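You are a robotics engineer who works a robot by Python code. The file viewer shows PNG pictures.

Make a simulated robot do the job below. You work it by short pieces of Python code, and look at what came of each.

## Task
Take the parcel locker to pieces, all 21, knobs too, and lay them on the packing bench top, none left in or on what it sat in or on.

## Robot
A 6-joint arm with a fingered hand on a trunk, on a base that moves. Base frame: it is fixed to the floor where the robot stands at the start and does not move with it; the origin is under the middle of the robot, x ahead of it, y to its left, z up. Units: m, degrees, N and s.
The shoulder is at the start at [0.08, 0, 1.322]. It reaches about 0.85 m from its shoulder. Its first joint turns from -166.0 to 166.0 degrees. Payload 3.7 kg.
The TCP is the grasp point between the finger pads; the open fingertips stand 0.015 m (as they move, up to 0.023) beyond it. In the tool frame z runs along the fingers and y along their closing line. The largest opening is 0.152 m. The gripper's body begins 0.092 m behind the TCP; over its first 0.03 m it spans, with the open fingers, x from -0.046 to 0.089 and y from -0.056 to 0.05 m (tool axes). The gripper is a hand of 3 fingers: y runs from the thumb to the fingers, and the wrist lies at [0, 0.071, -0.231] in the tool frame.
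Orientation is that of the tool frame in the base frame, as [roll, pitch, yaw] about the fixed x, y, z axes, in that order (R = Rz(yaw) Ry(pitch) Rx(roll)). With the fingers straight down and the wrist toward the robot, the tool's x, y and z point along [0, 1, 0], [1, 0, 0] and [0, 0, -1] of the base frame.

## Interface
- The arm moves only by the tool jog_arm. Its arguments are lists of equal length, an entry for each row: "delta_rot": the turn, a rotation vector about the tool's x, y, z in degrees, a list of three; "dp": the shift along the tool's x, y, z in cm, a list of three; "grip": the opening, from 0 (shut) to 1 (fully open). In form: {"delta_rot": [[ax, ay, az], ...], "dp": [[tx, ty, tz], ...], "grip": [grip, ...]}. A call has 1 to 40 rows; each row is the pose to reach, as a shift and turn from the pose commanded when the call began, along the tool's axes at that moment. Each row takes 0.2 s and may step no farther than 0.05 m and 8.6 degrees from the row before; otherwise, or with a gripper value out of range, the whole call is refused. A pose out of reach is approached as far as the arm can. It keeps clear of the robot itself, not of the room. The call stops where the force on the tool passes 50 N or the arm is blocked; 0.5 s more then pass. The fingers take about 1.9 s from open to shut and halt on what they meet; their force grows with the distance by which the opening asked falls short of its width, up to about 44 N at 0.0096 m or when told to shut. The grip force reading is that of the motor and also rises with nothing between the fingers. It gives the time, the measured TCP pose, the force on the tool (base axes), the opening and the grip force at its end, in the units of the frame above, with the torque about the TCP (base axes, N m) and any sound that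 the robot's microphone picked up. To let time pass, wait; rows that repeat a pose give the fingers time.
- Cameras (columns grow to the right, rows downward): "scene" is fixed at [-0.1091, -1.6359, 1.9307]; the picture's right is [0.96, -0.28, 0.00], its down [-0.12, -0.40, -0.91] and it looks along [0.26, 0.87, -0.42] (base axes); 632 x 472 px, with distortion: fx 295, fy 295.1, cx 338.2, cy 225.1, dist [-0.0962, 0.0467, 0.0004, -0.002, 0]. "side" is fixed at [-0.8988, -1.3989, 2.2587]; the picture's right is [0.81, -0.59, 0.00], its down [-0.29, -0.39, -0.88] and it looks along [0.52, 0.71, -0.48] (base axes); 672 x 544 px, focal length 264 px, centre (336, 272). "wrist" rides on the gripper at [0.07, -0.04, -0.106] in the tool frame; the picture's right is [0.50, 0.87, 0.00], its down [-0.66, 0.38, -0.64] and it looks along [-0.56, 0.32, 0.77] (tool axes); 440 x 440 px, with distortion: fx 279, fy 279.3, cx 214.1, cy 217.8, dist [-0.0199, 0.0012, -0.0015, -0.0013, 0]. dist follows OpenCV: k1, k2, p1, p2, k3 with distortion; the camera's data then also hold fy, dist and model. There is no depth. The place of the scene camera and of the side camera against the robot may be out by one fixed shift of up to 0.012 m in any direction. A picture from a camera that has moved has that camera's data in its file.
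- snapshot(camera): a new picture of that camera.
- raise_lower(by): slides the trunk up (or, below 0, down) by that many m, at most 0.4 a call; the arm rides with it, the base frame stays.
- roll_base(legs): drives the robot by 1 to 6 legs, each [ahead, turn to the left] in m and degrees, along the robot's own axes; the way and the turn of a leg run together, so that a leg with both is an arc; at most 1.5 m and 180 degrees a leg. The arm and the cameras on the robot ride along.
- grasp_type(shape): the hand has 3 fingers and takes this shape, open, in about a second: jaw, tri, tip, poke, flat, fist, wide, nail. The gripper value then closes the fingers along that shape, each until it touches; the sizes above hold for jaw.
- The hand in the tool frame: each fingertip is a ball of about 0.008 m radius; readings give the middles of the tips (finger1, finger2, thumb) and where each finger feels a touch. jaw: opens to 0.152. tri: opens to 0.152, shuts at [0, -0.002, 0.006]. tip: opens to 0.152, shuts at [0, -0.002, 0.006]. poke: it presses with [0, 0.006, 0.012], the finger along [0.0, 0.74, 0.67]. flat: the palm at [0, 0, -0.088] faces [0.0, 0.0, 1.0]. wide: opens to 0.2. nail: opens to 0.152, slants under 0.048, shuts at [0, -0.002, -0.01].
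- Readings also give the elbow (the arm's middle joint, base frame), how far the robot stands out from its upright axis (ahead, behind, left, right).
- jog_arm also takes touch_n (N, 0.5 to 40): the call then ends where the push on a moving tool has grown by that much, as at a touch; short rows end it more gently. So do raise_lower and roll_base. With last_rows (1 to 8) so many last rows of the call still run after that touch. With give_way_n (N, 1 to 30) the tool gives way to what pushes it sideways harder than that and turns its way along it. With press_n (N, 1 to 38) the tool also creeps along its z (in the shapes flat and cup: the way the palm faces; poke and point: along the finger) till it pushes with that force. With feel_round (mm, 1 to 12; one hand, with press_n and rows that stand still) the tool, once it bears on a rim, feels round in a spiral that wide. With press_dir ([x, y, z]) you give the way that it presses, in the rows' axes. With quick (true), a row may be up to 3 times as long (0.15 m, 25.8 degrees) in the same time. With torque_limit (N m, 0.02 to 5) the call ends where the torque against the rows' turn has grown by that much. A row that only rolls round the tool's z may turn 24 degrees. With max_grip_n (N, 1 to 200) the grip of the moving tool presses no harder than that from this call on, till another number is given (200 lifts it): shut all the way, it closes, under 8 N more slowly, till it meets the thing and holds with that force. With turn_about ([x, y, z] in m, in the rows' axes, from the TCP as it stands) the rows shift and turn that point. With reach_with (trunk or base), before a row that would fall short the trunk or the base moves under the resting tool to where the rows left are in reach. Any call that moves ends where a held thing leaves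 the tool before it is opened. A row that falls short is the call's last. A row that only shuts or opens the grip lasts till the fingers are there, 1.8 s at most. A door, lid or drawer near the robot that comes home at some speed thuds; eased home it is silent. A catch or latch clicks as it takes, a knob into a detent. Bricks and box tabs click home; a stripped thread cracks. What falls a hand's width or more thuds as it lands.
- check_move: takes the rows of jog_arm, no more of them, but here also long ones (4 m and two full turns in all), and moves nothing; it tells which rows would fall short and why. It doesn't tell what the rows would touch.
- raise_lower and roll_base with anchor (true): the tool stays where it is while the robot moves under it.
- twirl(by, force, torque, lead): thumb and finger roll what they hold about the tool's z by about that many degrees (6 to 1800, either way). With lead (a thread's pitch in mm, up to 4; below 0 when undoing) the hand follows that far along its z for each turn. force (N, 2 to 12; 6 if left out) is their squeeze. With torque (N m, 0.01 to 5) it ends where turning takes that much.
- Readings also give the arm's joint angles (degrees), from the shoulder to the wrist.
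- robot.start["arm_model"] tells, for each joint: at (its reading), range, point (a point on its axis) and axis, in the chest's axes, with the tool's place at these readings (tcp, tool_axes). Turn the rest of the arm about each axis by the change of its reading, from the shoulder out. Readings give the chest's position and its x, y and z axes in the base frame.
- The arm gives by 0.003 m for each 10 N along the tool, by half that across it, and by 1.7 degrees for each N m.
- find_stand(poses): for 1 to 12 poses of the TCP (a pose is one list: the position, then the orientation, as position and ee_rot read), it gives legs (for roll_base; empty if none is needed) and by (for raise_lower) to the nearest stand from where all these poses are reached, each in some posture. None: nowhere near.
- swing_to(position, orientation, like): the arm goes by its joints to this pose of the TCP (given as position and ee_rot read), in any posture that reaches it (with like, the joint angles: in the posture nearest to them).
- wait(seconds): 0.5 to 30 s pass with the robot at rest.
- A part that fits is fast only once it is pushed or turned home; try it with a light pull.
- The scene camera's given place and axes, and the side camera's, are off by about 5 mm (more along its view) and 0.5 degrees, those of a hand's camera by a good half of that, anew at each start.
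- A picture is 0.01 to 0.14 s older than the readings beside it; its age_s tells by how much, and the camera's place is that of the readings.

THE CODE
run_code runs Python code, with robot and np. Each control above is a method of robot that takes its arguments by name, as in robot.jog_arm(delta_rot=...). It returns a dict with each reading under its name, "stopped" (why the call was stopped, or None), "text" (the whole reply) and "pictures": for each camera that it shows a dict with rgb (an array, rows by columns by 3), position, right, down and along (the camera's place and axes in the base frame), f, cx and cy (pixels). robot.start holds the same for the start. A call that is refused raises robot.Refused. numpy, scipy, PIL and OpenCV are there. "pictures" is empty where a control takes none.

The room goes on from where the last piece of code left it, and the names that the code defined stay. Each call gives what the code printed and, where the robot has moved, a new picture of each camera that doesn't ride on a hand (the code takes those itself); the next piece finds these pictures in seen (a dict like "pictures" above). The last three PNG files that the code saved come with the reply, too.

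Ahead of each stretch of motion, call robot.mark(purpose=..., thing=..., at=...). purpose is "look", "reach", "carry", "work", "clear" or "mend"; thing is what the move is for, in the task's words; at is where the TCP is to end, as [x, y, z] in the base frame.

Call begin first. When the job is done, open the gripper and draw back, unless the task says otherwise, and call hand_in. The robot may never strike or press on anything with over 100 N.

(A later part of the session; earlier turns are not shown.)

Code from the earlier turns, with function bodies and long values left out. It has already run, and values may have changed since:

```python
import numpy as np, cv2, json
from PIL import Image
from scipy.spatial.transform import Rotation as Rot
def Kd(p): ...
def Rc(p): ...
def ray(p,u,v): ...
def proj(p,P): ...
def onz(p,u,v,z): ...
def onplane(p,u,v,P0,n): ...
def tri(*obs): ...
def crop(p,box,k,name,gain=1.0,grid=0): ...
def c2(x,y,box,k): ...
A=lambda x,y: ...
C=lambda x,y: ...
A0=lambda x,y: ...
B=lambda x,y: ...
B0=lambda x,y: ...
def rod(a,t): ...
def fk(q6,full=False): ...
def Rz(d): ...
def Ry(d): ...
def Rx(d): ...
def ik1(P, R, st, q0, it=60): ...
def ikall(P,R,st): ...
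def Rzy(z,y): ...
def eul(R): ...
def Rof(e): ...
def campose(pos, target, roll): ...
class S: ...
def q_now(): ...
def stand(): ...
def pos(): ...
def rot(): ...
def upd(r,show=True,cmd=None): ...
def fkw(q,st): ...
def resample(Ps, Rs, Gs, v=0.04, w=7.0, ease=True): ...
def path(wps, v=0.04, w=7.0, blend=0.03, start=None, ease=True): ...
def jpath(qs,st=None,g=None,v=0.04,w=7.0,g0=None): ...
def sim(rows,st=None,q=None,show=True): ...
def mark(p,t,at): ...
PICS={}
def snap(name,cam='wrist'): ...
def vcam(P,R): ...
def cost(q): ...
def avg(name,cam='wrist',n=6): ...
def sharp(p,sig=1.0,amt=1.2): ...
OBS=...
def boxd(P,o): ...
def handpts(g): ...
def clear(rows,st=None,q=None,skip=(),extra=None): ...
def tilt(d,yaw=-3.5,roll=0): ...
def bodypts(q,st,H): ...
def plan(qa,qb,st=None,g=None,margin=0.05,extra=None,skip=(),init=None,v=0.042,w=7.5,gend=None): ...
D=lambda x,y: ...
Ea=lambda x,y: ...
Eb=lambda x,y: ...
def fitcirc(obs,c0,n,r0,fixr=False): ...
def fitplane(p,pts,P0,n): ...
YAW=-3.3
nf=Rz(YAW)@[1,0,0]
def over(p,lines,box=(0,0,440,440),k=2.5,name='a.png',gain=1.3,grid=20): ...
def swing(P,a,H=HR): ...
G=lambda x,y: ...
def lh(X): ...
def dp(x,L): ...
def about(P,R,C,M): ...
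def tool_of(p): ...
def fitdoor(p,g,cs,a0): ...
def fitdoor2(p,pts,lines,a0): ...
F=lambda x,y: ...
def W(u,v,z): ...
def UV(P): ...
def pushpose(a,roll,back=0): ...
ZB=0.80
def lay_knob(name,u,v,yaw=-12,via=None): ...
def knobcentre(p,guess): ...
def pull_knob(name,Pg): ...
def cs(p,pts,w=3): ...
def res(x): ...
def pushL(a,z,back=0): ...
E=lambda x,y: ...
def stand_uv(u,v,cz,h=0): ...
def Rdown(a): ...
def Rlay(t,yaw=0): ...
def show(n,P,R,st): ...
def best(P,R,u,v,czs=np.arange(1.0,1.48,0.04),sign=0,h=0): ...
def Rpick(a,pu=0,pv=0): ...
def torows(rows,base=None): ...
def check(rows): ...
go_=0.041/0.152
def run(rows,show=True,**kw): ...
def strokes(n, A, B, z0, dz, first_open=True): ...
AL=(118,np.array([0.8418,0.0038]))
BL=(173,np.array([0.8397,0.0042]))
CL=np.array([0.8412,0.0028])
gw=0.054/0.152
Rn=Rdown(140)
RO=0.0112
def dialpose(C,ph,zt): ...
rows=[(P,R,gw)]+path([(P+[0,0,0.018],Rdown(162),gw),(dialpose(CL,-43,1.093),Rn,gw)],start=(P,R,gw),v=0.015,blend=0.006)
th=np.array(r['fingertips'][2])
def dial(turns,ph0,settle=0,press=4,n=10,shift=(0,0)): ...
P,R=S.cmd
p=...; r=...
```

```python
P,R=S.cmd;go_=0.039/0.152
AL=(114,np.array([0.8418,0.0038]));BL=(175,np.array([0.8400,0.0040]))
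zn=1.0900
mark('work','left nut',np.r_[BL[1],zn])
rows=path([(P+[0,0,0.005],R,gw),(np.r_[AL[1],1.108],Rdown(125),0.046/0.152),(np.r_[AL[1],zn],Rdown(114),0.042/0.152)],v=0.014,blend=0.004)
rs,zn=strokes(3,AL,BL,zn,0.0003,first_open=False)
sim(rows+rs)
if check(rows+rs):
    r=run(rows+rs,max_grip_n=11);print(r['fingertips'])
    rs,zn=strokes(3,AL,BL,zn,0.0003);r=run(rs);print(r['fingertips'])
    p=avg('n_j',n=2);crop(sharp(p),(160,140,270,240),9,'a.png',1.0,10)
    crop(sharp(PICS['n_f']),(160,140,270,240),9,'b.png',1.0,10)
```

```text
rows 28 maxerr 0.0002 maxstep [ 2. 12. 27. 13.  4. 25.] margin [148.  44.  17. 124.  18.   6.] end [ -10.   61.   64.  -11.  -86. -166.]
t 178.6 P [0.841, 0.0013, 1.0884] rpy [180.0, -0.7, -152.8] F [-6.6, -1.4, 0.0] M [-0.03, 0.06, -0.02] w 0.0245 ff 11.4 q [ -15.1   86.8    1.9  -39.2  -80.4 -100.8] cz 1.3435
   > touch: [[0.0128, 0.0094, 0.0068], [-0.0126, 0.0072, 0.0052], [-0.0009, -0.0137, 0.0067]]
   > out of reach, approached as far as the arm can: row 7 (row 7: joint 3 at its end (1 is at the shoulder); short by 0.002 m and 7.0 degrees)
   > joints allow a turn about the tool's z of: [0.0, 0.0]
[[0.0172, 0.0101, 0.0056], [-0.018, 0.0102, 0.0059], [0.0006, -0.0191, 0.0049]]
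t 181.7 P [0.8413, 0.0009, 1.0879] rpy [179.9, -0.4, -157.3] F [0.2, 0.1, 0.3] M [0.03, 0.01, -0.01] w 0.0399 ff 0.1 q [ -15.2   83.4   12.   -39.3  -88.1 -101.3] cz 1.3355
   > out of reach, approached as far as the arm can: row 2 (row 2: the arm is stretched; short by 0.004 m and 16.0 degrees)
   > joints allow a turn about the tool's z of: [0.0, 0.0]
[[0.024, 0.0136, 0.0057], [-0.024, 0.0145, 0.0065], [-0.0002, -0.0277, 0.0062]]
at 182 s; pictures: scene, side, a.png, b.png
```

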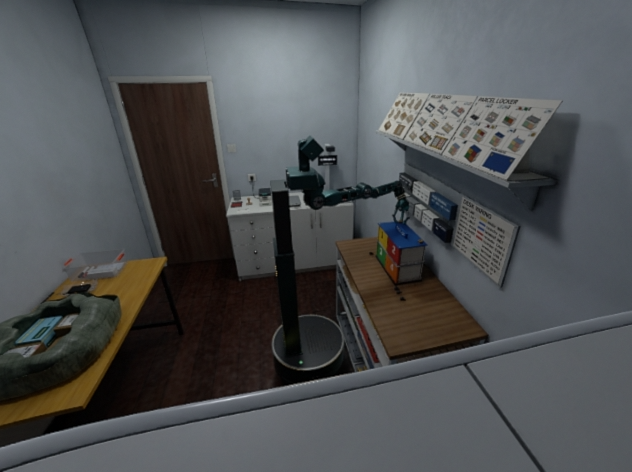

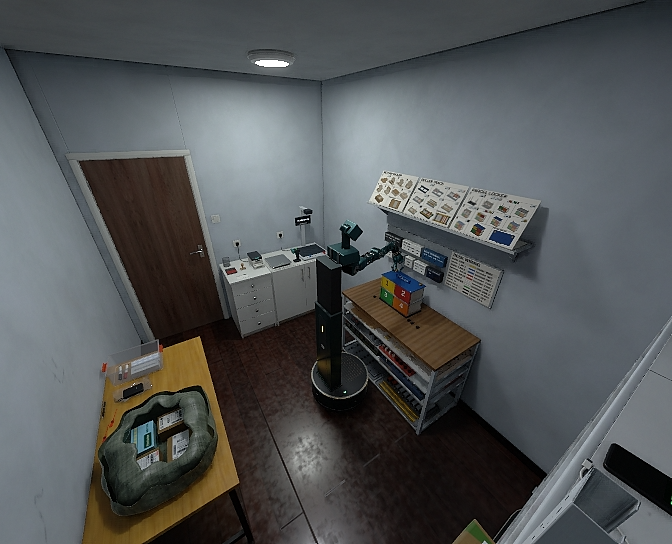

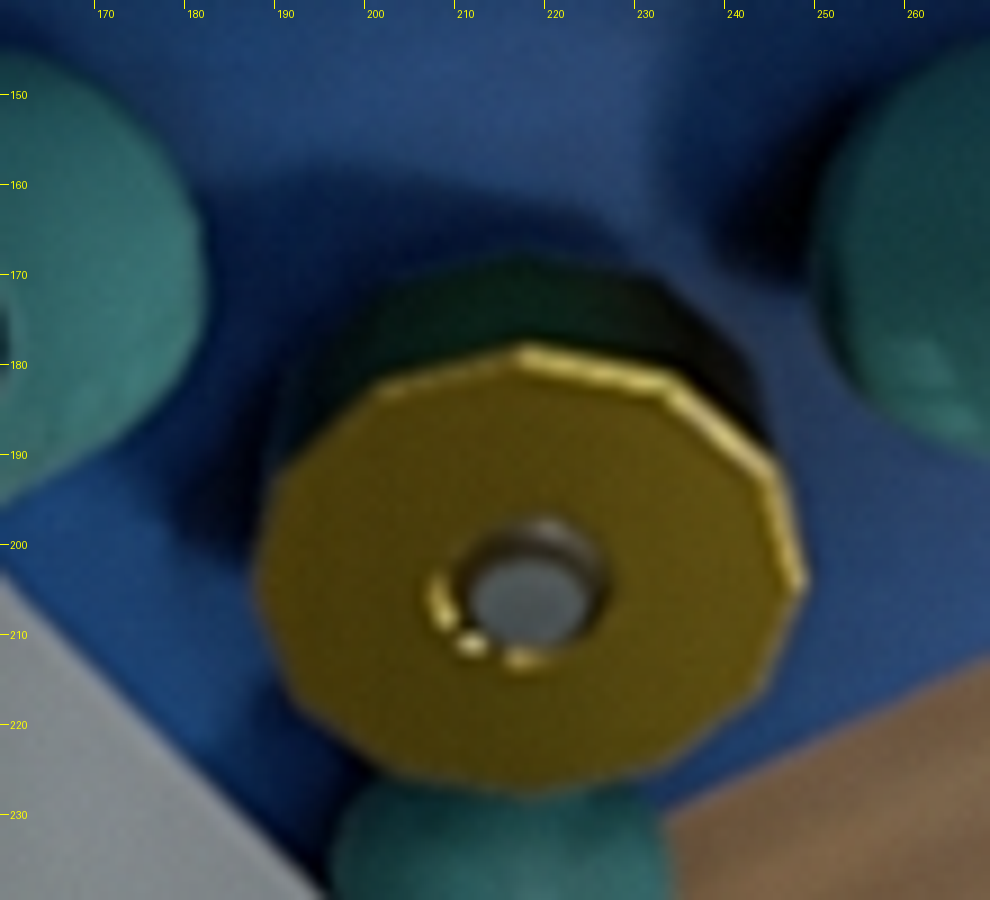

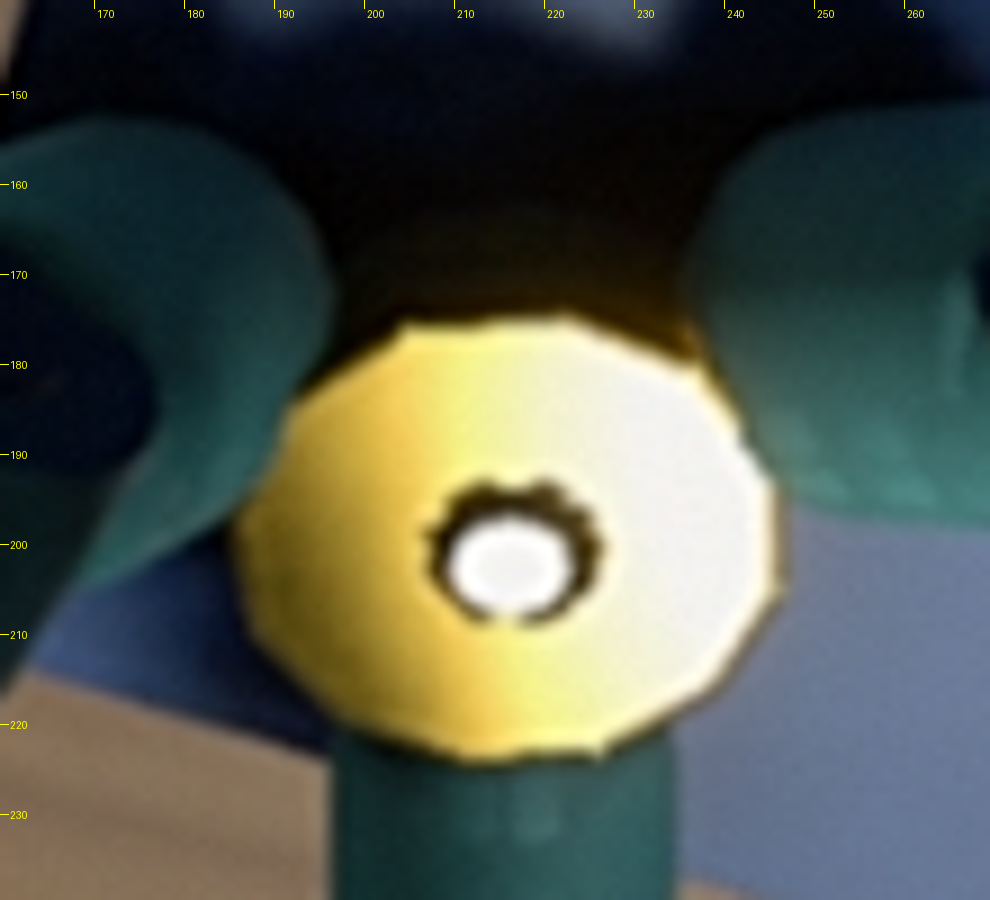

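```python
def run(rows,show=True,**kw):
    n=int(np.ceil(len(rows)/40));m=int(np.ceil(len(rows)/n))
    for i in range(0,len(rows),m):
        ch=rows[i:i+m];off=S.cmd[0]-pos();dR=S.cmd[1]@rot().T
        r=robot.jog_arm(**torows(ch),**kw);S.grip=ch[-1][2]
        if 'out of reach' in r['text'] or 'short by' in r['text']: r['stopped']=r['stopped'] or 'short';off=np.zeros(3);dR=np.eye(3)
        free=not any(k in kw for k in('press_n','give_way_n'))
        upd(r,show and (i+m>=len(rows) or bool(r['stopped'])),cmd=ch[-1][:2] if free else None)
        if r['stopped']:
            if np.linalg.norm(off)<0.004:S.cmd=(pos()+off,dR@rot())
            break
        if free and (np.linalg.norm(pos()-ch[-1][0])>0.008 or np.degrees(Rot.from_matrix(rot().T@ch[-1][1]).magnitude())>3): print('OFF by',pos()-ch[-1][0]);r['stopped']='off';break
    return r
S.cmd=(pos(),rot());S.grip=go_
mark('mend','left nut',pos()+[-0.024,0,0.02])
P=pos()
rows=path([(P+[0,0,0.02],Rdown(122),0.042/0.152),(P+[0,0.002,0.024]-0.024*nf,Rdown(112),0.042/0.152)],v=0.014,blend=0.005);sim(rows)
run(rows);print('cmd-meas',S.cmd[0]-pos())
upd(robot.roll_base(legs=[[0.024,0]]));print(stand(),UV(np.r_[stand()[:2],0]))
p=avg('n_k',n=2);crop(sharp(p),(130,90,310,270),6,'a.png',1.3,10);print(proj(p,[0.8413,0.0032,1.088]))
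for a in(100,104,108,112,120,130,150,170,176,179):print(a,ik1([0.8418,0.0038,1.09],Rdown(a),stand(),[-15,70,40,-30,-95,-130]))
```

```text
rows 5 maxerr 0.5506 maxstep [  8.   7.  23.  65.  33. 261.] margin [142.  34.   0.  60.   1.   0.] end [-14.  90.   8. -40. -88. 172.]
t 183.2 P [0.8177, 0.0045, 1.1122] rpy [179.9, 0.3, -161.5] F [-0.4, 0.8, 0.7] M [-0.01, -0.02, 0.03] w 0.0423 ff 0.1 q [ -16.1   71.5   44.   -41.7 -106.1 -110.1] cz 1.3378
   > joints allow a turn about the tool's z of: [10.0, -70.0]
cmd-meas [-0.0004 -0.0002 -0.0003]
t 184.6 P [0.8399, 0.0049, 1.1125] rpy [179.9, 0.2, -161.5] F [-0.5, 0.5, 0.9] M [0.0, 0.03, 0.01] w 0.0423 ff 0.0 q [ -16.1   71.4   44.1  -41.7 -106.2 -110.2] cz 1.3369
(0.1659, -0.0626, -2.3, 1.3369) [-0.2817  0.7144  0.    ]
[[212.0431 177.0996]]
100 (array([ -15.6682,   77.5606,   25.0725,  -41.1101, -103.896 ,  -93.165 ]), np.float64(0.00010192301125698919))
104 (array([ -15.707 ,   74.4331,   32.2527,  -41.5074, -104.4121,  -98.888 ]), np.float64(0.00012629084837477772))
108 (array([ -15.7126,   72.2452,   37.2778,  -41.4665, -104.0245, -103.7672]), np.float64(4.5805560228108356e-05))
112 (array([ -15.6851,   70.4189,   41.4788,  -41.1127, -103.3224, -108.2937]), np.float64(2.7387618910149375e-05))
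120 (array([ -15.5275,   67.4324,   48.3637,  -39.6145, -101.4517, -116.695 ]), np.float64(1.2053443479734231e-05))
130 (array([ -15.1338,   64.4774,   55.2019,  -36.4903,  -98.8224, -126.4763]), np.float64(1.0605064416054794e-05))
150 (array([ -13.703 ,   60.2623,   65.0219,  -26.9424,  -93.99  , -144.8515]), np.float64(4.614941170513267e-06))
170 (array([ -11.537 ,   57.8254,   70.7464,  -14.2546,  -90.7718, -162.5562]), np.float64(2.023330015053884e-06))
176 (array([ -10.7854,   57.4143,   71.7166,  -10.0614,  -90.2085, -167.8133]), np.float64(4.43838226943214e-06))
179 (array([ -10.3982,   57.2632,   72.0735,   -7.9236,  -90.0009, -170.437 ]), np.float64(6.486143871344631e-06))
at 185 s; pictures: scene, side, a.png
```

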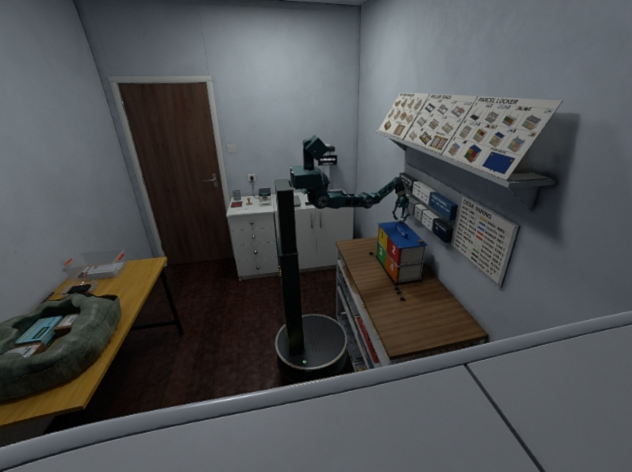

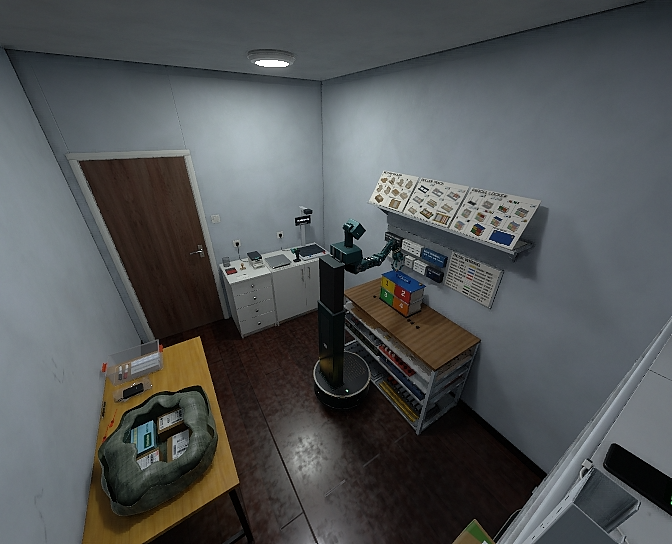

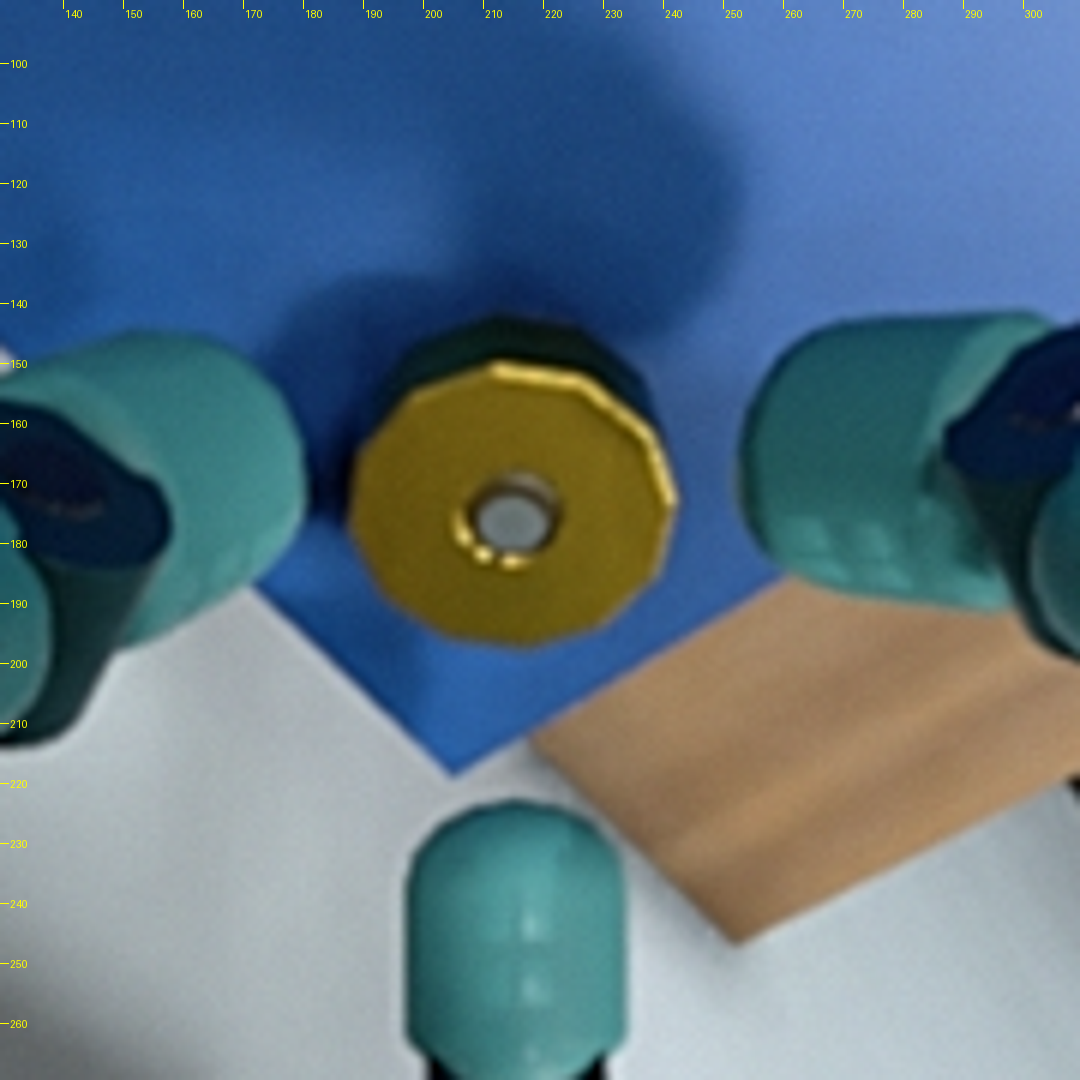

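```python
CL=onz(PICS['n_k'],214.8-1,174.5,1.087)[:2];print(CL)
CL=np.array([0.8408,0.0022])
def ends(C,a0,a1): return [(a,C-(Rdown(a)@[0,-0.001,0])[:2]) for a in(a0,a1)]
AL,BL=ends(CL,108,176);print(AL,BL)
zn=1.0900
mark('work','left nut',np.r_[BL[1],zn])
rows=path([(np.r_[AL[1],zn],Rdown(108),0.042/0.152)],v=0.012)
rs,zn=strokes(4,AL,BL,zn,0.00025,first_open=False)
sim(rows+rs)
if check(rows+rs):
    r=run(rows+rs,max_grip_n=11);print(r['fingertips'],S.cmd[0]-pos())
    p=avg('n_j',n=2);crop(sharp(p),(160,140,270,240),9,'a.png',1.0,10)
```

```text
[0.8399 0.0031]
(108, array([0.8405, 0.0032])) (176, array([0.8398, 0.0023]))
rows 35 maxerr 0.0002 maxstep [ 3.  8. 18. 15.  6. 23.] margin [148.  52.  37. 122.   9.   4.] end [ -11.   57.   73.  -10.  -91. -168.]
t 198.3 P [0.8413, 0.0019, 1.0904] rpy [-179.7, 0.1, -96.9] F [2.3, 0.2, -0.5] M [0.05, -0.02, -0.04] w 0.024 ff 10.8 q [ -11.    56.7   73.5  -10.   -90.7 -168. ] cz 1.3369
   > touch: [[0.0133, 0.0071, 0.0058], [-0.0121, 0.0092, 0.006], [0.0004, -0.0146, 0.0057]]
   > joints allow a turn about the tool's z of: [80.0, 0.0]
[[0.0165, 0.0103, 0.0064], [-0.0177, 0.0101, 0.0059], [0.0005, -0.0202, 0.0069]] [-0.0015  0.0004  0.0006]
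at 198 s; pictures: scene, side, a.png
```

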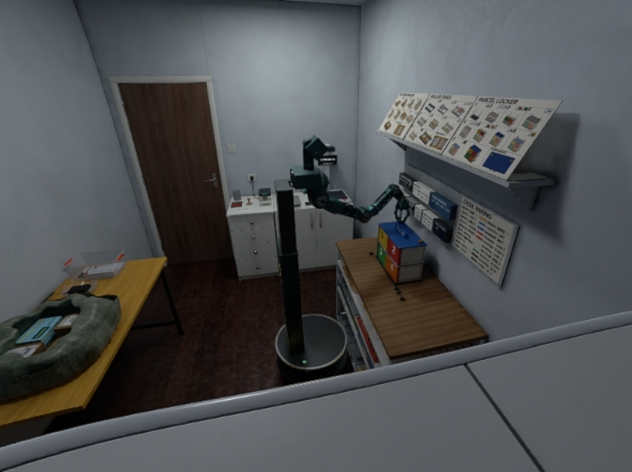

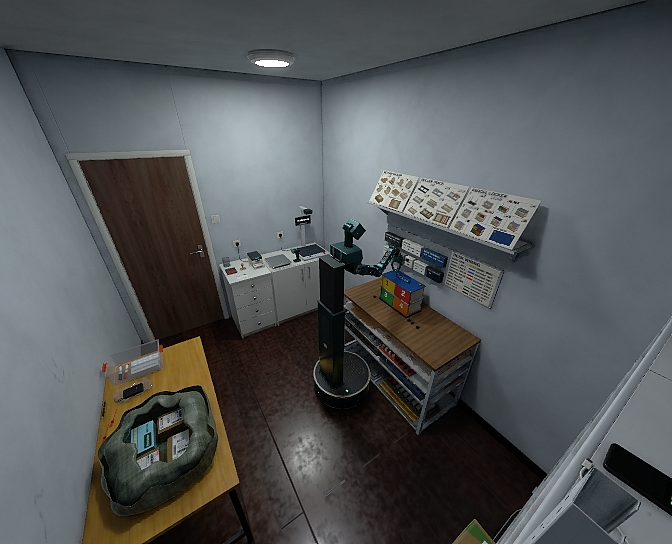

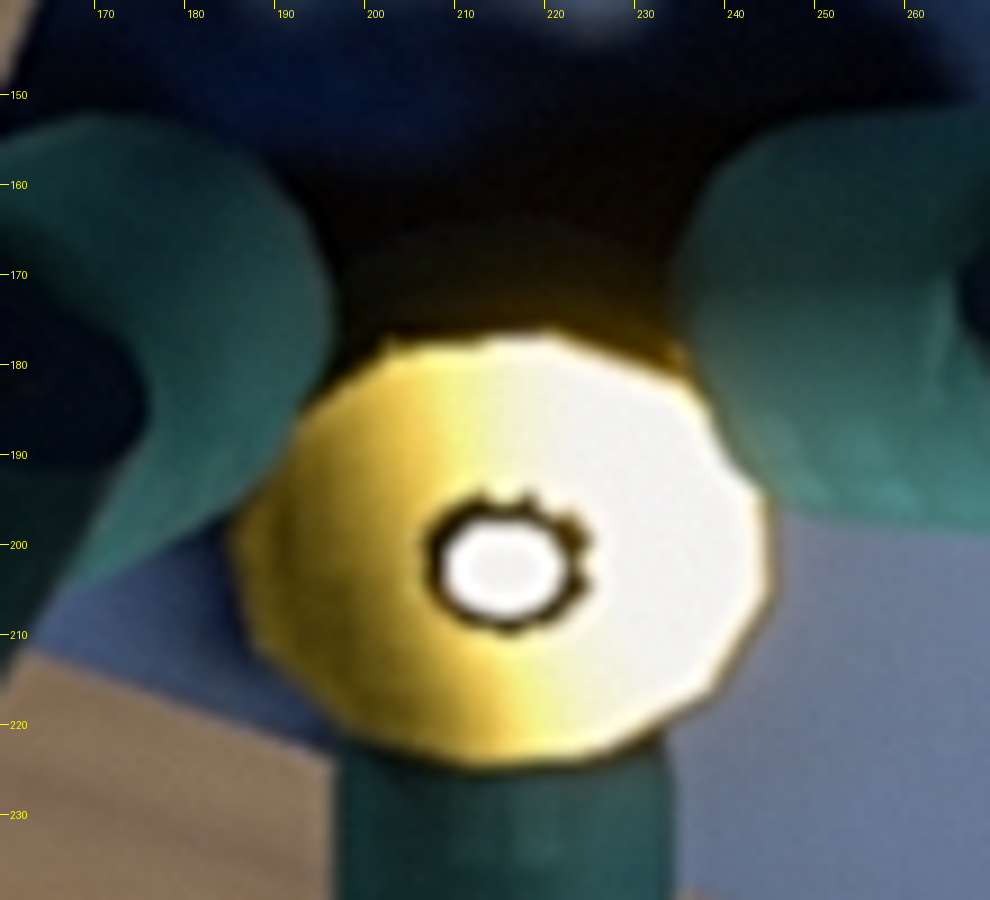

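```python
def batch(A,B,z,n=4,lift=0.0016,dz=0.00024):
    rs,z2=strokes(n,A,B,z,dz)
    for k,f in zip((-3,-2,-1),(0.3,0.7,1.0)):rs[k]=(rs[k][0]+[0,0,lift*f],rs[k][1],0)
    rs.append(rs[-1])
    r=run(rs,show=False)
    print('t',r['time'],'F',r.get('mean force',r['force']),'w',r['width'],'z',r['position'][2],'err',S.cmd[0]-pos(),r['stopped'],[l for l in r['text'].split('\n') if 'heard' in l])
    return r,z2
BL=(176,BL[1]+[0.0005,0])
ims=[]
for i in range(3):
    r,zn=batch(AL,BL,zn)
    p=snap('n_l%d'%i);ims.append(np.array(crop(sharp(p),(175,160,255,240),6,'t.png',0.9,10)))
    if r['stopped'] or r.get('mean force',r['force'])[2]>-1.2 or np.hypot(*r['force'][:2])>6:break
Image.fromarray(np.hstack(ims)).save('t.png')
```

```text
t 214.0 F [1.9, -0.2, -3.5] w 0.0246 z 1.0922 err [-0.001  -0.0006  0.0014] None []
t 228.3 F [0.6, -1.2, -2.7] w 0.027 z 1.0926 err [-0.0024  0.0008  0.0019] None []
t 243.2 F [0.0, 0.0, -3.3] w 0.0255 z 1.0939 err [-0.0001  0.0014  0.0016] None []
at 243 s; pictures: scene, side, t.png
```

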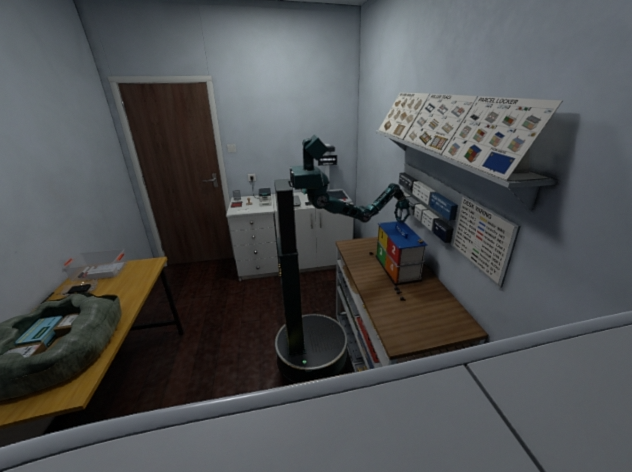

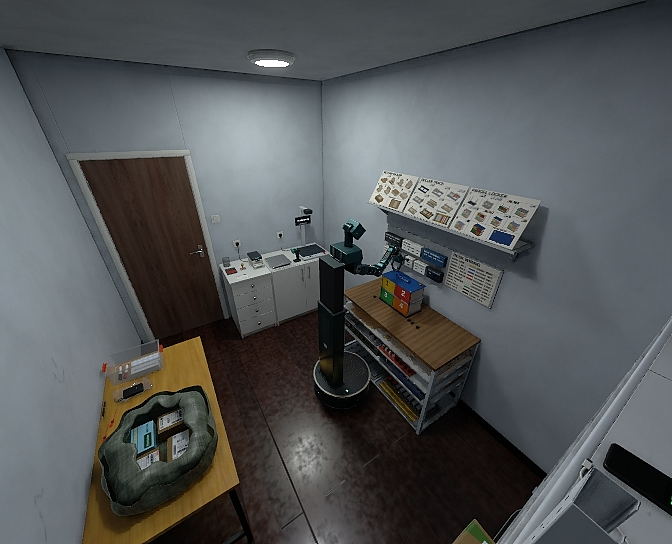

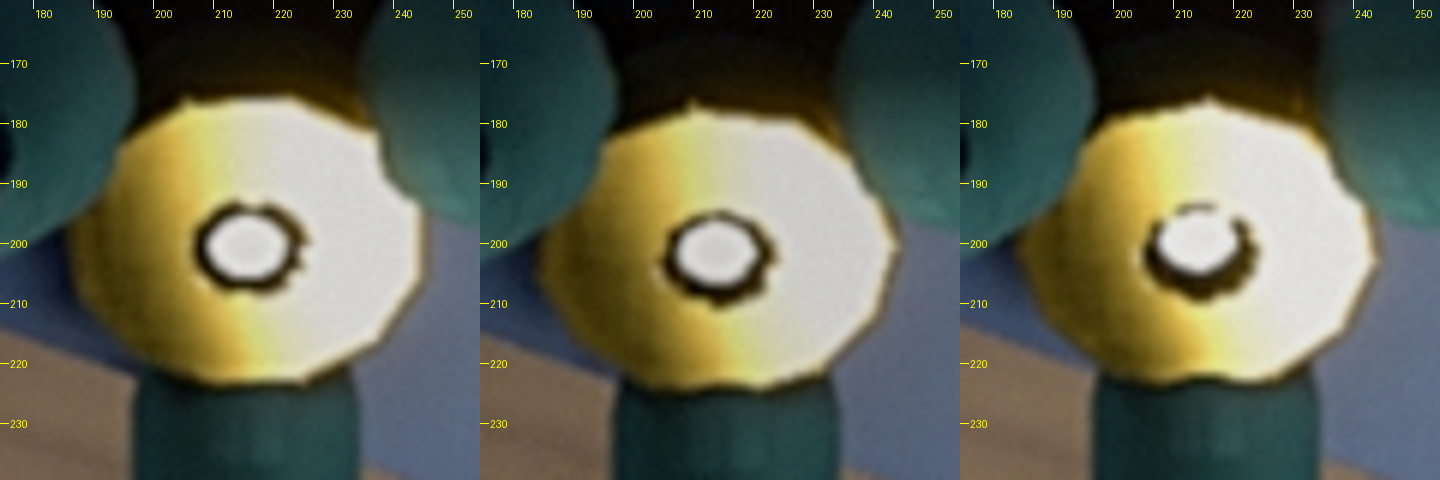

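```python
ims=[]
for i in range(4):
    r,zn=batch(AL,BL,zn)
    p=snap('n_l%d'%i);ims.append(np.array(crop(sharp(p),(185,165,245,235),6,'t.png',0.9,10)))
    if r['stopped'] or r.get('mean force',r['force'])[2]>-1.2 or np.hypot(*r['force'][:2])>6:break
Image.fromarray(np.hstack(ims)).save('t.png')
```

```text
t 257.8 F [2.6, 1.3, -1.0] w 0.0249 z 1.0964 err [-0.0016  0.0007  0.    ] None []
at 258 s; pictures: scene, side, t.png
```

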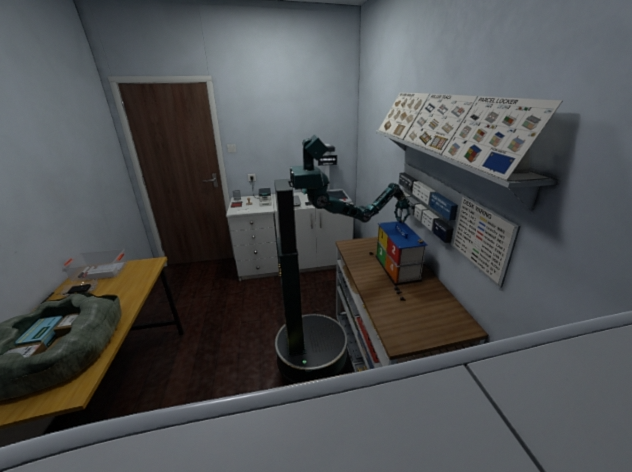

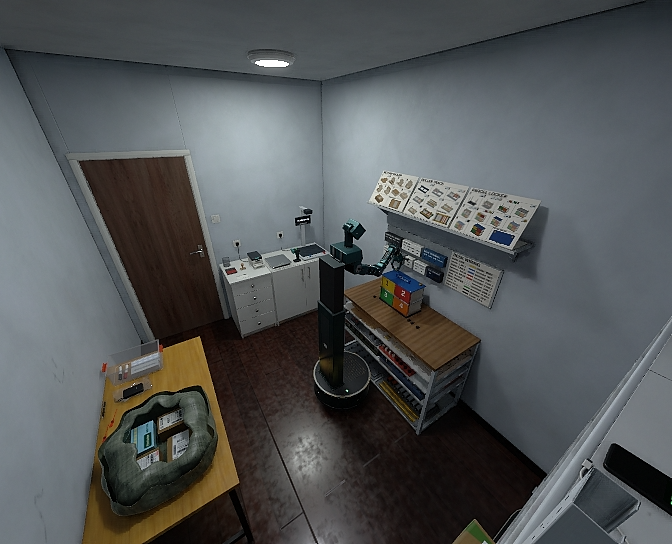

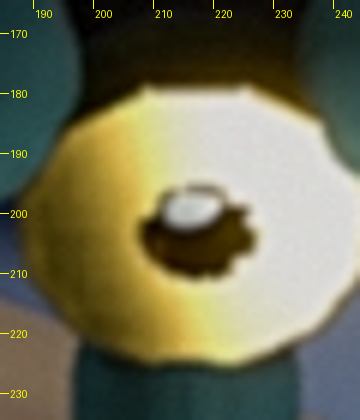

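```python
P,R=S.cmd
rows=[(P+[0.001,0.0005,d],R,0) for d in(0.002,0.005,0.009,0.014,0.019)]
mark('carry','left nut',rows[-1][0])
r=run(rows,touch_n=5);print(r['fingertips'])
p=avg('n_m',n=2);crop(sharp(p),(130,110,310,290),6,'a.png',1.0,10)
```

```text
t 259.2 P [0.8417, 0.0022, 1.117] rpy [-179.7, 0.0, -97.3] F [-0.4, 0.1, -0.8] M [-0.02, -0.01, 0.02] w 0.0241 ff 11.3 q [ -11.    59.7   72.8  -10.2  -93.3 -168.3] cz 1.3371
   > touch: [[0.0119, 0.0082, 0.0058], [-0.0126, 0.0074, 0.0061], [-0.0014, -0.0126, 0.006]]
   > joints allow a turn about the tool's z of: [80.0, 0.0]
[[0.0172, 0.0098, 0.0062], [-0.0179, 0.0102, 0.0057], [0.0, -0.0187, 0.0062]]
at 259 s; pictures: scene, side, a.png
```

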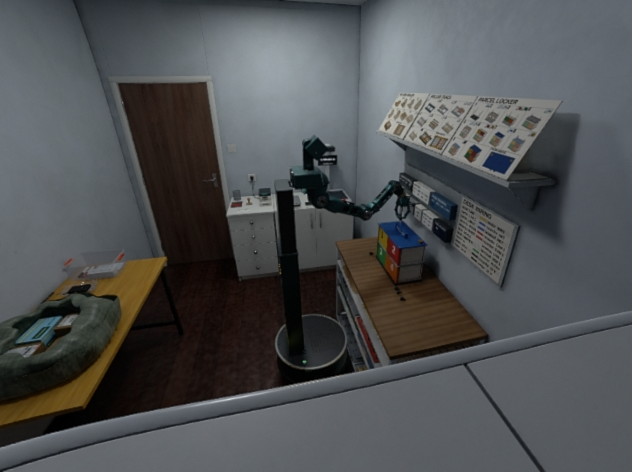

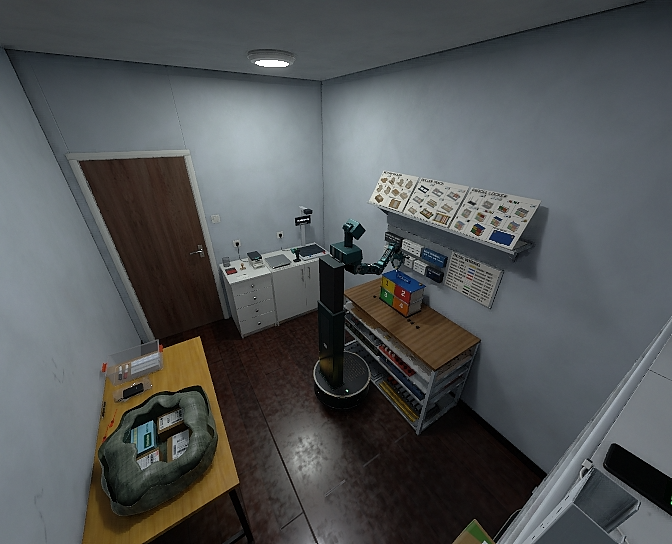

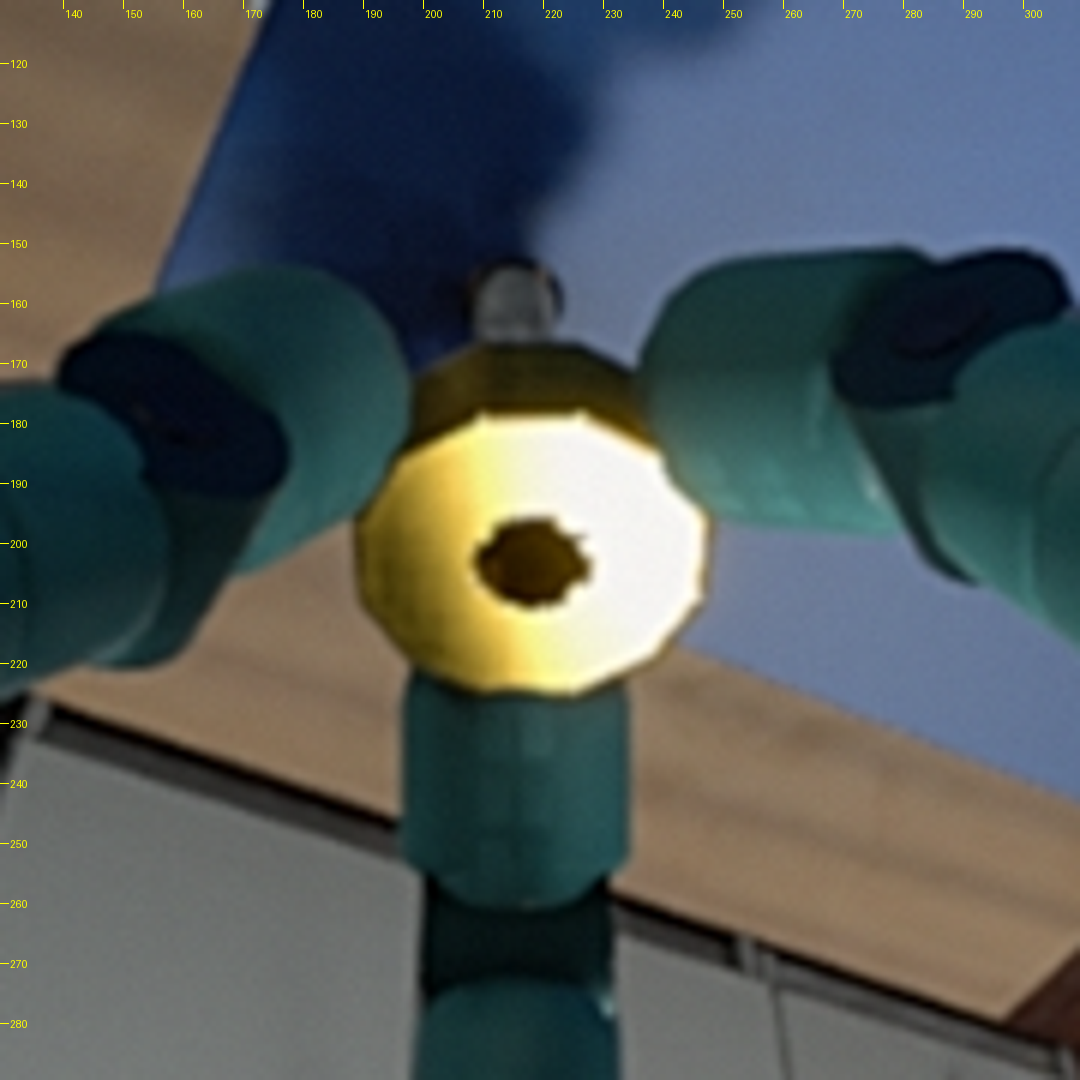

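```python
def set_nut(name,u,v,a,via):
    Pk=W(u,v,0.8175);R=Rdown(a)
    rows=path(via+[(Pk+[0,0,0.05],R,0),(Pk+[0,0,0.005],R,0)],v=0.04,blend=0.03)+[(Pk+[0,0,0.001],R,0)]
    clear(rows)
    if not check(rows):return False
    mark('carry',name,Pk);r=run(rows)
    if r['stopped'] or r['width']<0.018:return False
    mark('clear',name,Pk+[0,0,0.04])
    rows=[(Pk+[0,0,0.001],R,0.04/0.152)]+path([(Pk+[0,0,0.04],R,0.042/0.152)],start=(Pk+[0,0,0.001],R,0.04/0.152),v=0.025)
    run(rows);return True
OBS['locker']=(tuple(W(0.325,0.6705,0)[:2]),YAW,0.093,0.179,ZB,1.09)
OBS['sign']=(tuple(W(0.325,0.6705,0)[:2]),YAW,0.008,0.082,1.07,1.108)
via=[(W(0.33,0.90,1.125),Rpick(150,8,0),0),(W(0.23,0.965,1.03),Rpick(122,6,0),0)]
rows=path(via+[(W(0.218,0.935,0.8675),Rdown(105),0),(W(0.218,0.935,0.82),Rdown(105),0)],v=0.04);Q=clear(rows);print(Q.round(0));check(rows)
```

```text
rows 15 maxerr 0.0222 maxstep [4. 3. 8. 7. 6. 8.] margin [126.  65.  52. 113.   0.   8.] end [ -35.   37.   54.  -38. -103.  -74.]
  clearance {'bench': (0.005, 0), 'boxes': (0.053, 10), 'locker': (0.012, 0), 'sign': (0.066, 1)}
[[ -11.   60.   73.  -10.  -93. -168.]
 [ -13.   59.   75.  -14.  -95. -164.]
 [ -16.   57.   80.  -20.  -97. -158.]
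 [ -20.   55.   83.  -26. -100. -152.]
 [ -23.   54.   86.  -33. -103. -146.]
 [ -27.   53.   87.  -39. -105. -140.]
 [ -30.   50.   88.  -44. -109. -133.]
 [ -33.   47.   88.  -48. -112. -126.]
 [ -36.   45.   88.  -51. -115. -118.]
 [ -38.   43.   86.  -51. -115. -110.]
 [ -38.   40.   82.  -49. -115. -103.]
 [ -37.   38.   78.  -47. -115.  -96.]
 [ -36.   37.   73.  -44. -115.  -89.]
 [ -35.   36.   66.  -41. -112.  -82.]
 [ -35.   36.   58.  -39. -106.  -76.]
 [ -35.   37.   54.  -38. -103.  -74.]]
would fall short: row 8, 9, 10, 11 (row 8: joint 5 at its end (1 is at the shoulder); short by 0.006 m and 1.0 degrees; another posture of the arm reaches the last pose; with reach_with the robot looks for a place from which the rows are in reach)
at 259 s; pictures: scene, side
```

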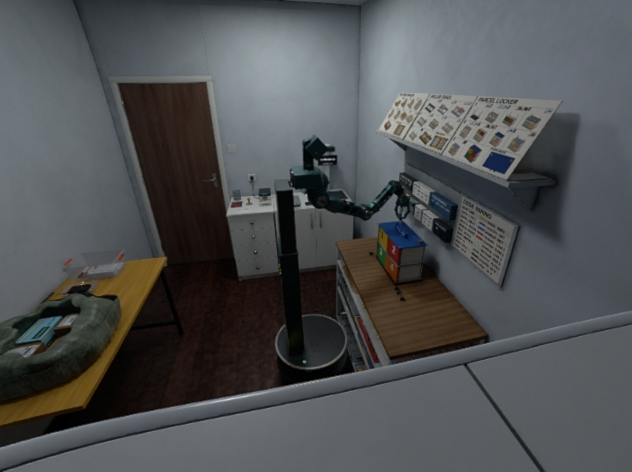

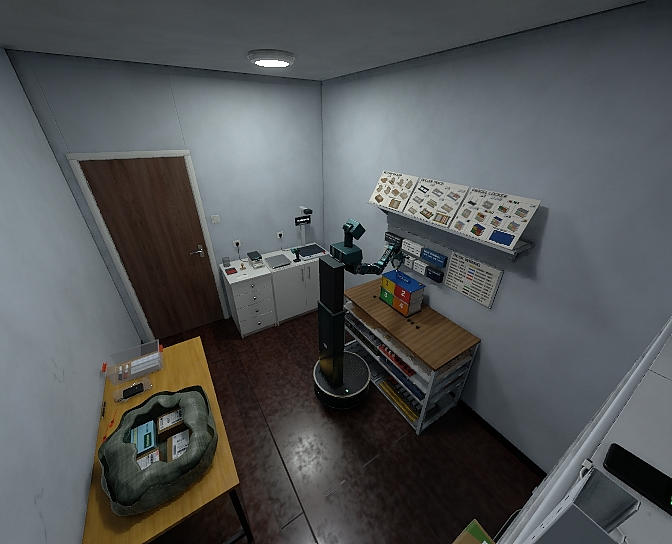

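```python
def solve(P,R,seed=None,st=None):
    q,e=ik1(P,R,st or stand(),q_now() if seed is None else seed,80)
    assert e<1e-3,('no ik',q.round(0),e);return q
def fix(rows,P,R):
    # blend the model's small offsets out, so the rows start at the commanded pose and end exactly at (P,R)
    p0,R0=fkw(q_now(),stand());d0=S.cmd[0]-p0;r0=Rot.from_matrix(S.cmd[1]@R0.T).as_rotvec();n=len(rows);out=[]
    for i,(p,r,g) in enumerate(rows):
        t=1-(i+1)/n;out.append((p+d0*t,Rot.from_rotvec(r0*t).as_matrix()@r,g))
    out[-1]=(np.array(P,float),R,rows[-1][2]);return out
def goto(P,R,seed=None,**kw): return fix(plan(q_now(),solve(P,R,seed),**kw),P,R)
def set_nut(name,u,v,a,seed,init=None):
    Pk=W(u,v,0.8175);R=Rdown(a)
    rows=goto(Pk+[0,0,0.035],R,seed,margin=0.035,g=0.15,init=init)
    rows+=[(Pk+[0,0,d],R,0) for d in(0.018,0.006,0.001)]
    clear(rows)
    if not check(rows):return False
    mark('carry',name,Pk);r=run(rows)
    if r['stopped'] or r['width']<0.018:return False
    mark('clear',name,Pk+[0,0,0.04])
    rows=[(Pk+[0,0,0.001],R,0.04/0.152)]+path([(Pk+[0,0,0.04],R,0.042/0.152)],start=(Pk+[0,0,0.001],R,0.04/0.152),v=0.025)
    run(rows);return True
rows=goto(W(0.218,0.935,0.8525),Rdown(108),[-35,37,58,-39,-106,-76],margin=0.035,g=0.15,init=[-8,0,0,0,0,0]+[0]*6);Q=clear(rows);print(np.array([UV(r[0]) for r in rows]));print(check(rows))
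```

```text
rows 13 maxerr 0.0002 maxstep [4. 4. 2. 6. 5. 8.] margin [126.  61.  59. 117.   7.   8.] end [ -35.   35.   63.  -40. -108.  -82.]
  clearance {'bench': (0.037, 0), 'shelf': (0.094, 12), 'wall': (0.117, 10), 'boxes': (0.05, 10), 'locker': (0.027, 6), 'sign': (0.077, 1)}
[[0.381  0.8324 1.1319]
 [0.367  0.8572 1.1483]
 [0.3509 0.8859 1.1452]
 [0.3336 0.9145 1.1237]
 [0.3171 0.9365 1.0942]
 [0.3008 0.9526 1.0611]
 [0.2845 0.9632 1.0258]
 [0.2684 0.9682 0.9893]
 [0.2531 0.9675 0.9521]
 [0.2391 0.9609 0.915 ]
 [0.2286 0.9503 0.8838]
 [0.2209 0.9393 0.8607]
 [0.218  0.935  0.8525]]
True
at 259 s; pictures: scene, side
```

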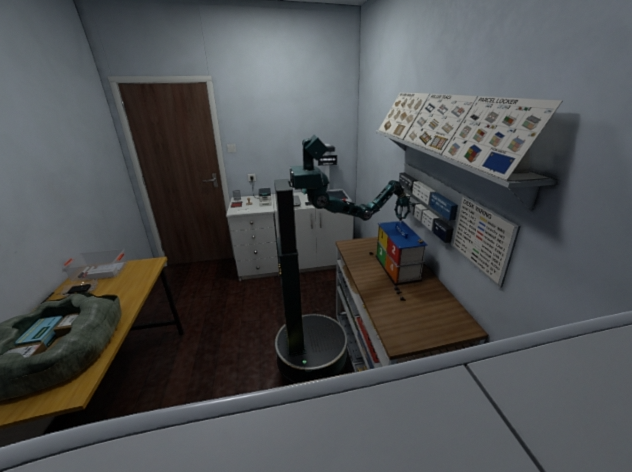

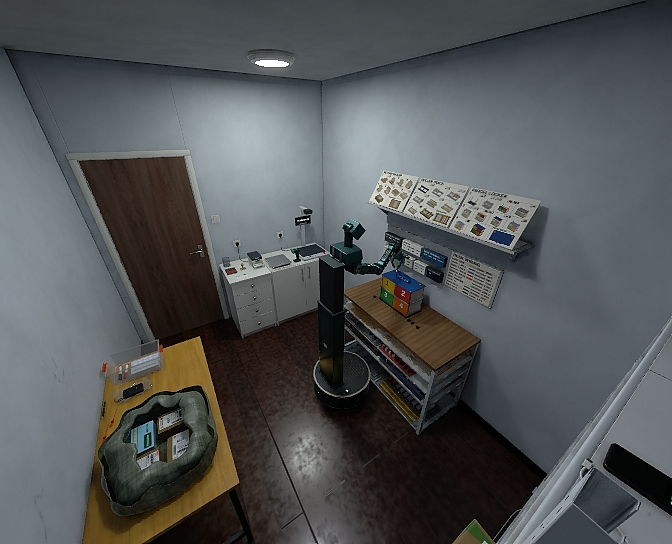

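```python
ok=set_nut('left nut',0.212,0.946,108,[-35,37,58,-39,-106,-76],init=[-8,0,0,0,0,0]+[0]*6)
p=avg('n_n',n=2);crop(p,(0,0,440,440),2.2,'a.png',1.2,20)
NR=W(0.3885,0.522,1.086)
for a in(90,94,98,102,120,140,146,150,153,170,174,200,220,225,230):print(a,ik1(np.r_[NR[:2],1.09],Rdown(a),stand(),[15,70,40,-30,-85,-130] if a<160 else [20,70,40,20,-85,150]))
```

```text
rows 16 maxerr 0.0001 maxstep [4. 4. 4. 6. 5. 9.] margin [126.  61.  52. 118.   6.   8.] end [ -36.   36.   54.  -38. -102.  -75.]
  clearance {'bench': (0.003, 0), 'shelf': (0.094, 12), 'wall': (0.117, 10), 'boxes': (0.05, 10), 'locker': (0.027, 6), 'sign': (0.078, 1)}
t 262.9 P [0.6731, 0.1388, 0.8167] rpy [179.9, 0.1, -165.4] F [-0.7, 0.1, -1.5] M [0.0, 0.0, -0.02] w 0.025 ff 8.1 q [ -36.4   36.2   54.1  -38.3 -102.6  -75. ] cz 1.3371
   > touch: [[0.0123, 0.0083, 0.0063], [-0.0133, 0.0078, 0.0057], [-0.0009, -0.014, 0.0063]]
   > joints allow a turn about the tool's z of: [50.0, -90.0]
t 264.9 P [0.6732, 0.1401, 0.8555] rpy [179.9, 0.2, -165.4] F [0.0, -0.4, -0.2] M [0.0, 0.01, 0.0] w 0.0411 ff 0.1 q [ -36.5   35.8   63.2  -39.9 -109.2  -80.6] cz 1.3371
   > joints allow a turn about the tool's z of: [10.0, -90.0]
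90 (array([  12.793 ,   76.6384,   27.1314,  -39.0448,  -93.1241, -107.7802]), np.float64(0.00017380462107298872))
94 (array([  12.9055,   73.9834,   33.2269,  -38.2475,  -93.348 , -113.0376]), np.float64(3.836743133221965e-05))
98 (array([  13.0519,   71.8775,   38.0755,  -37.1931,  -93.1075, -117.8194]), np.float64(0.00017966391732067373))
102 (array([  13.2323,   70.2509,   41.8094,  -35.9098,  -92.4767, -122.2224]), np.float64(7.151648742877045e-05))
120 (array([  14.4493,   65.031 ,   53.8576,  -27.805 ,  -89.0264, -140.5172]), np.float64(0.0001961583661775235))
140 (array([  16.4804,   61.9235,   61.0817,  -15.5049,  -85.8085, -159.5728]), np.float64(1.944475317503568e-05))
146 (array([  17.1919,   61.3762,   62.3675,  -11.3709,  -85.2202, -165.2109]), np.float64(8.323115409181203e-05))
150 (array([  17.683 ,   61.104 ,   63.0219,   -8.5457,  -84.9502, -168.9589]), np.float64(0.00019907670005414203))
153 (array([  18.062 ,   60.9792,   63.2857,   -6.3876,  -84.729 , -171.7624]), np.float64(3.667343057241164e-06))
170 (array([ 20.2339,  60.9549,  63.3446,   5.9542, -84.7005, 172.    ]), np.float64(0.0016361410016332487))
174 (array([ 20.7361,  61.1442,  62.9025,   8.8223, -84.9269, 168.6084]), np.float64(1.105713263452349e-05))
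200 (array([ 23.6067,  64.3389,  55.471 ,  25.8134, -88.3014, 144.0088]), np.float64(1.2934493203791457e-05))
220 (array([ 25.0631,  69.655 ,  43.1894,  35.3487, -92.1957, 123.9634]), np.float64(3.82703869811818e-05))
225 (array([ 25.3008,  71.6237,  38.6609,  37.0278, -93.0053, 118.5107]), np.float64(9.872170642151515e-05))
230 (array([ 25.485 ,  74.2037,  32.7315,  38.3534, -93.363 , 112.5715]), np.float64(2.9408014658543924e-05))
at 265 s; pictures: scene, side, a.png
```

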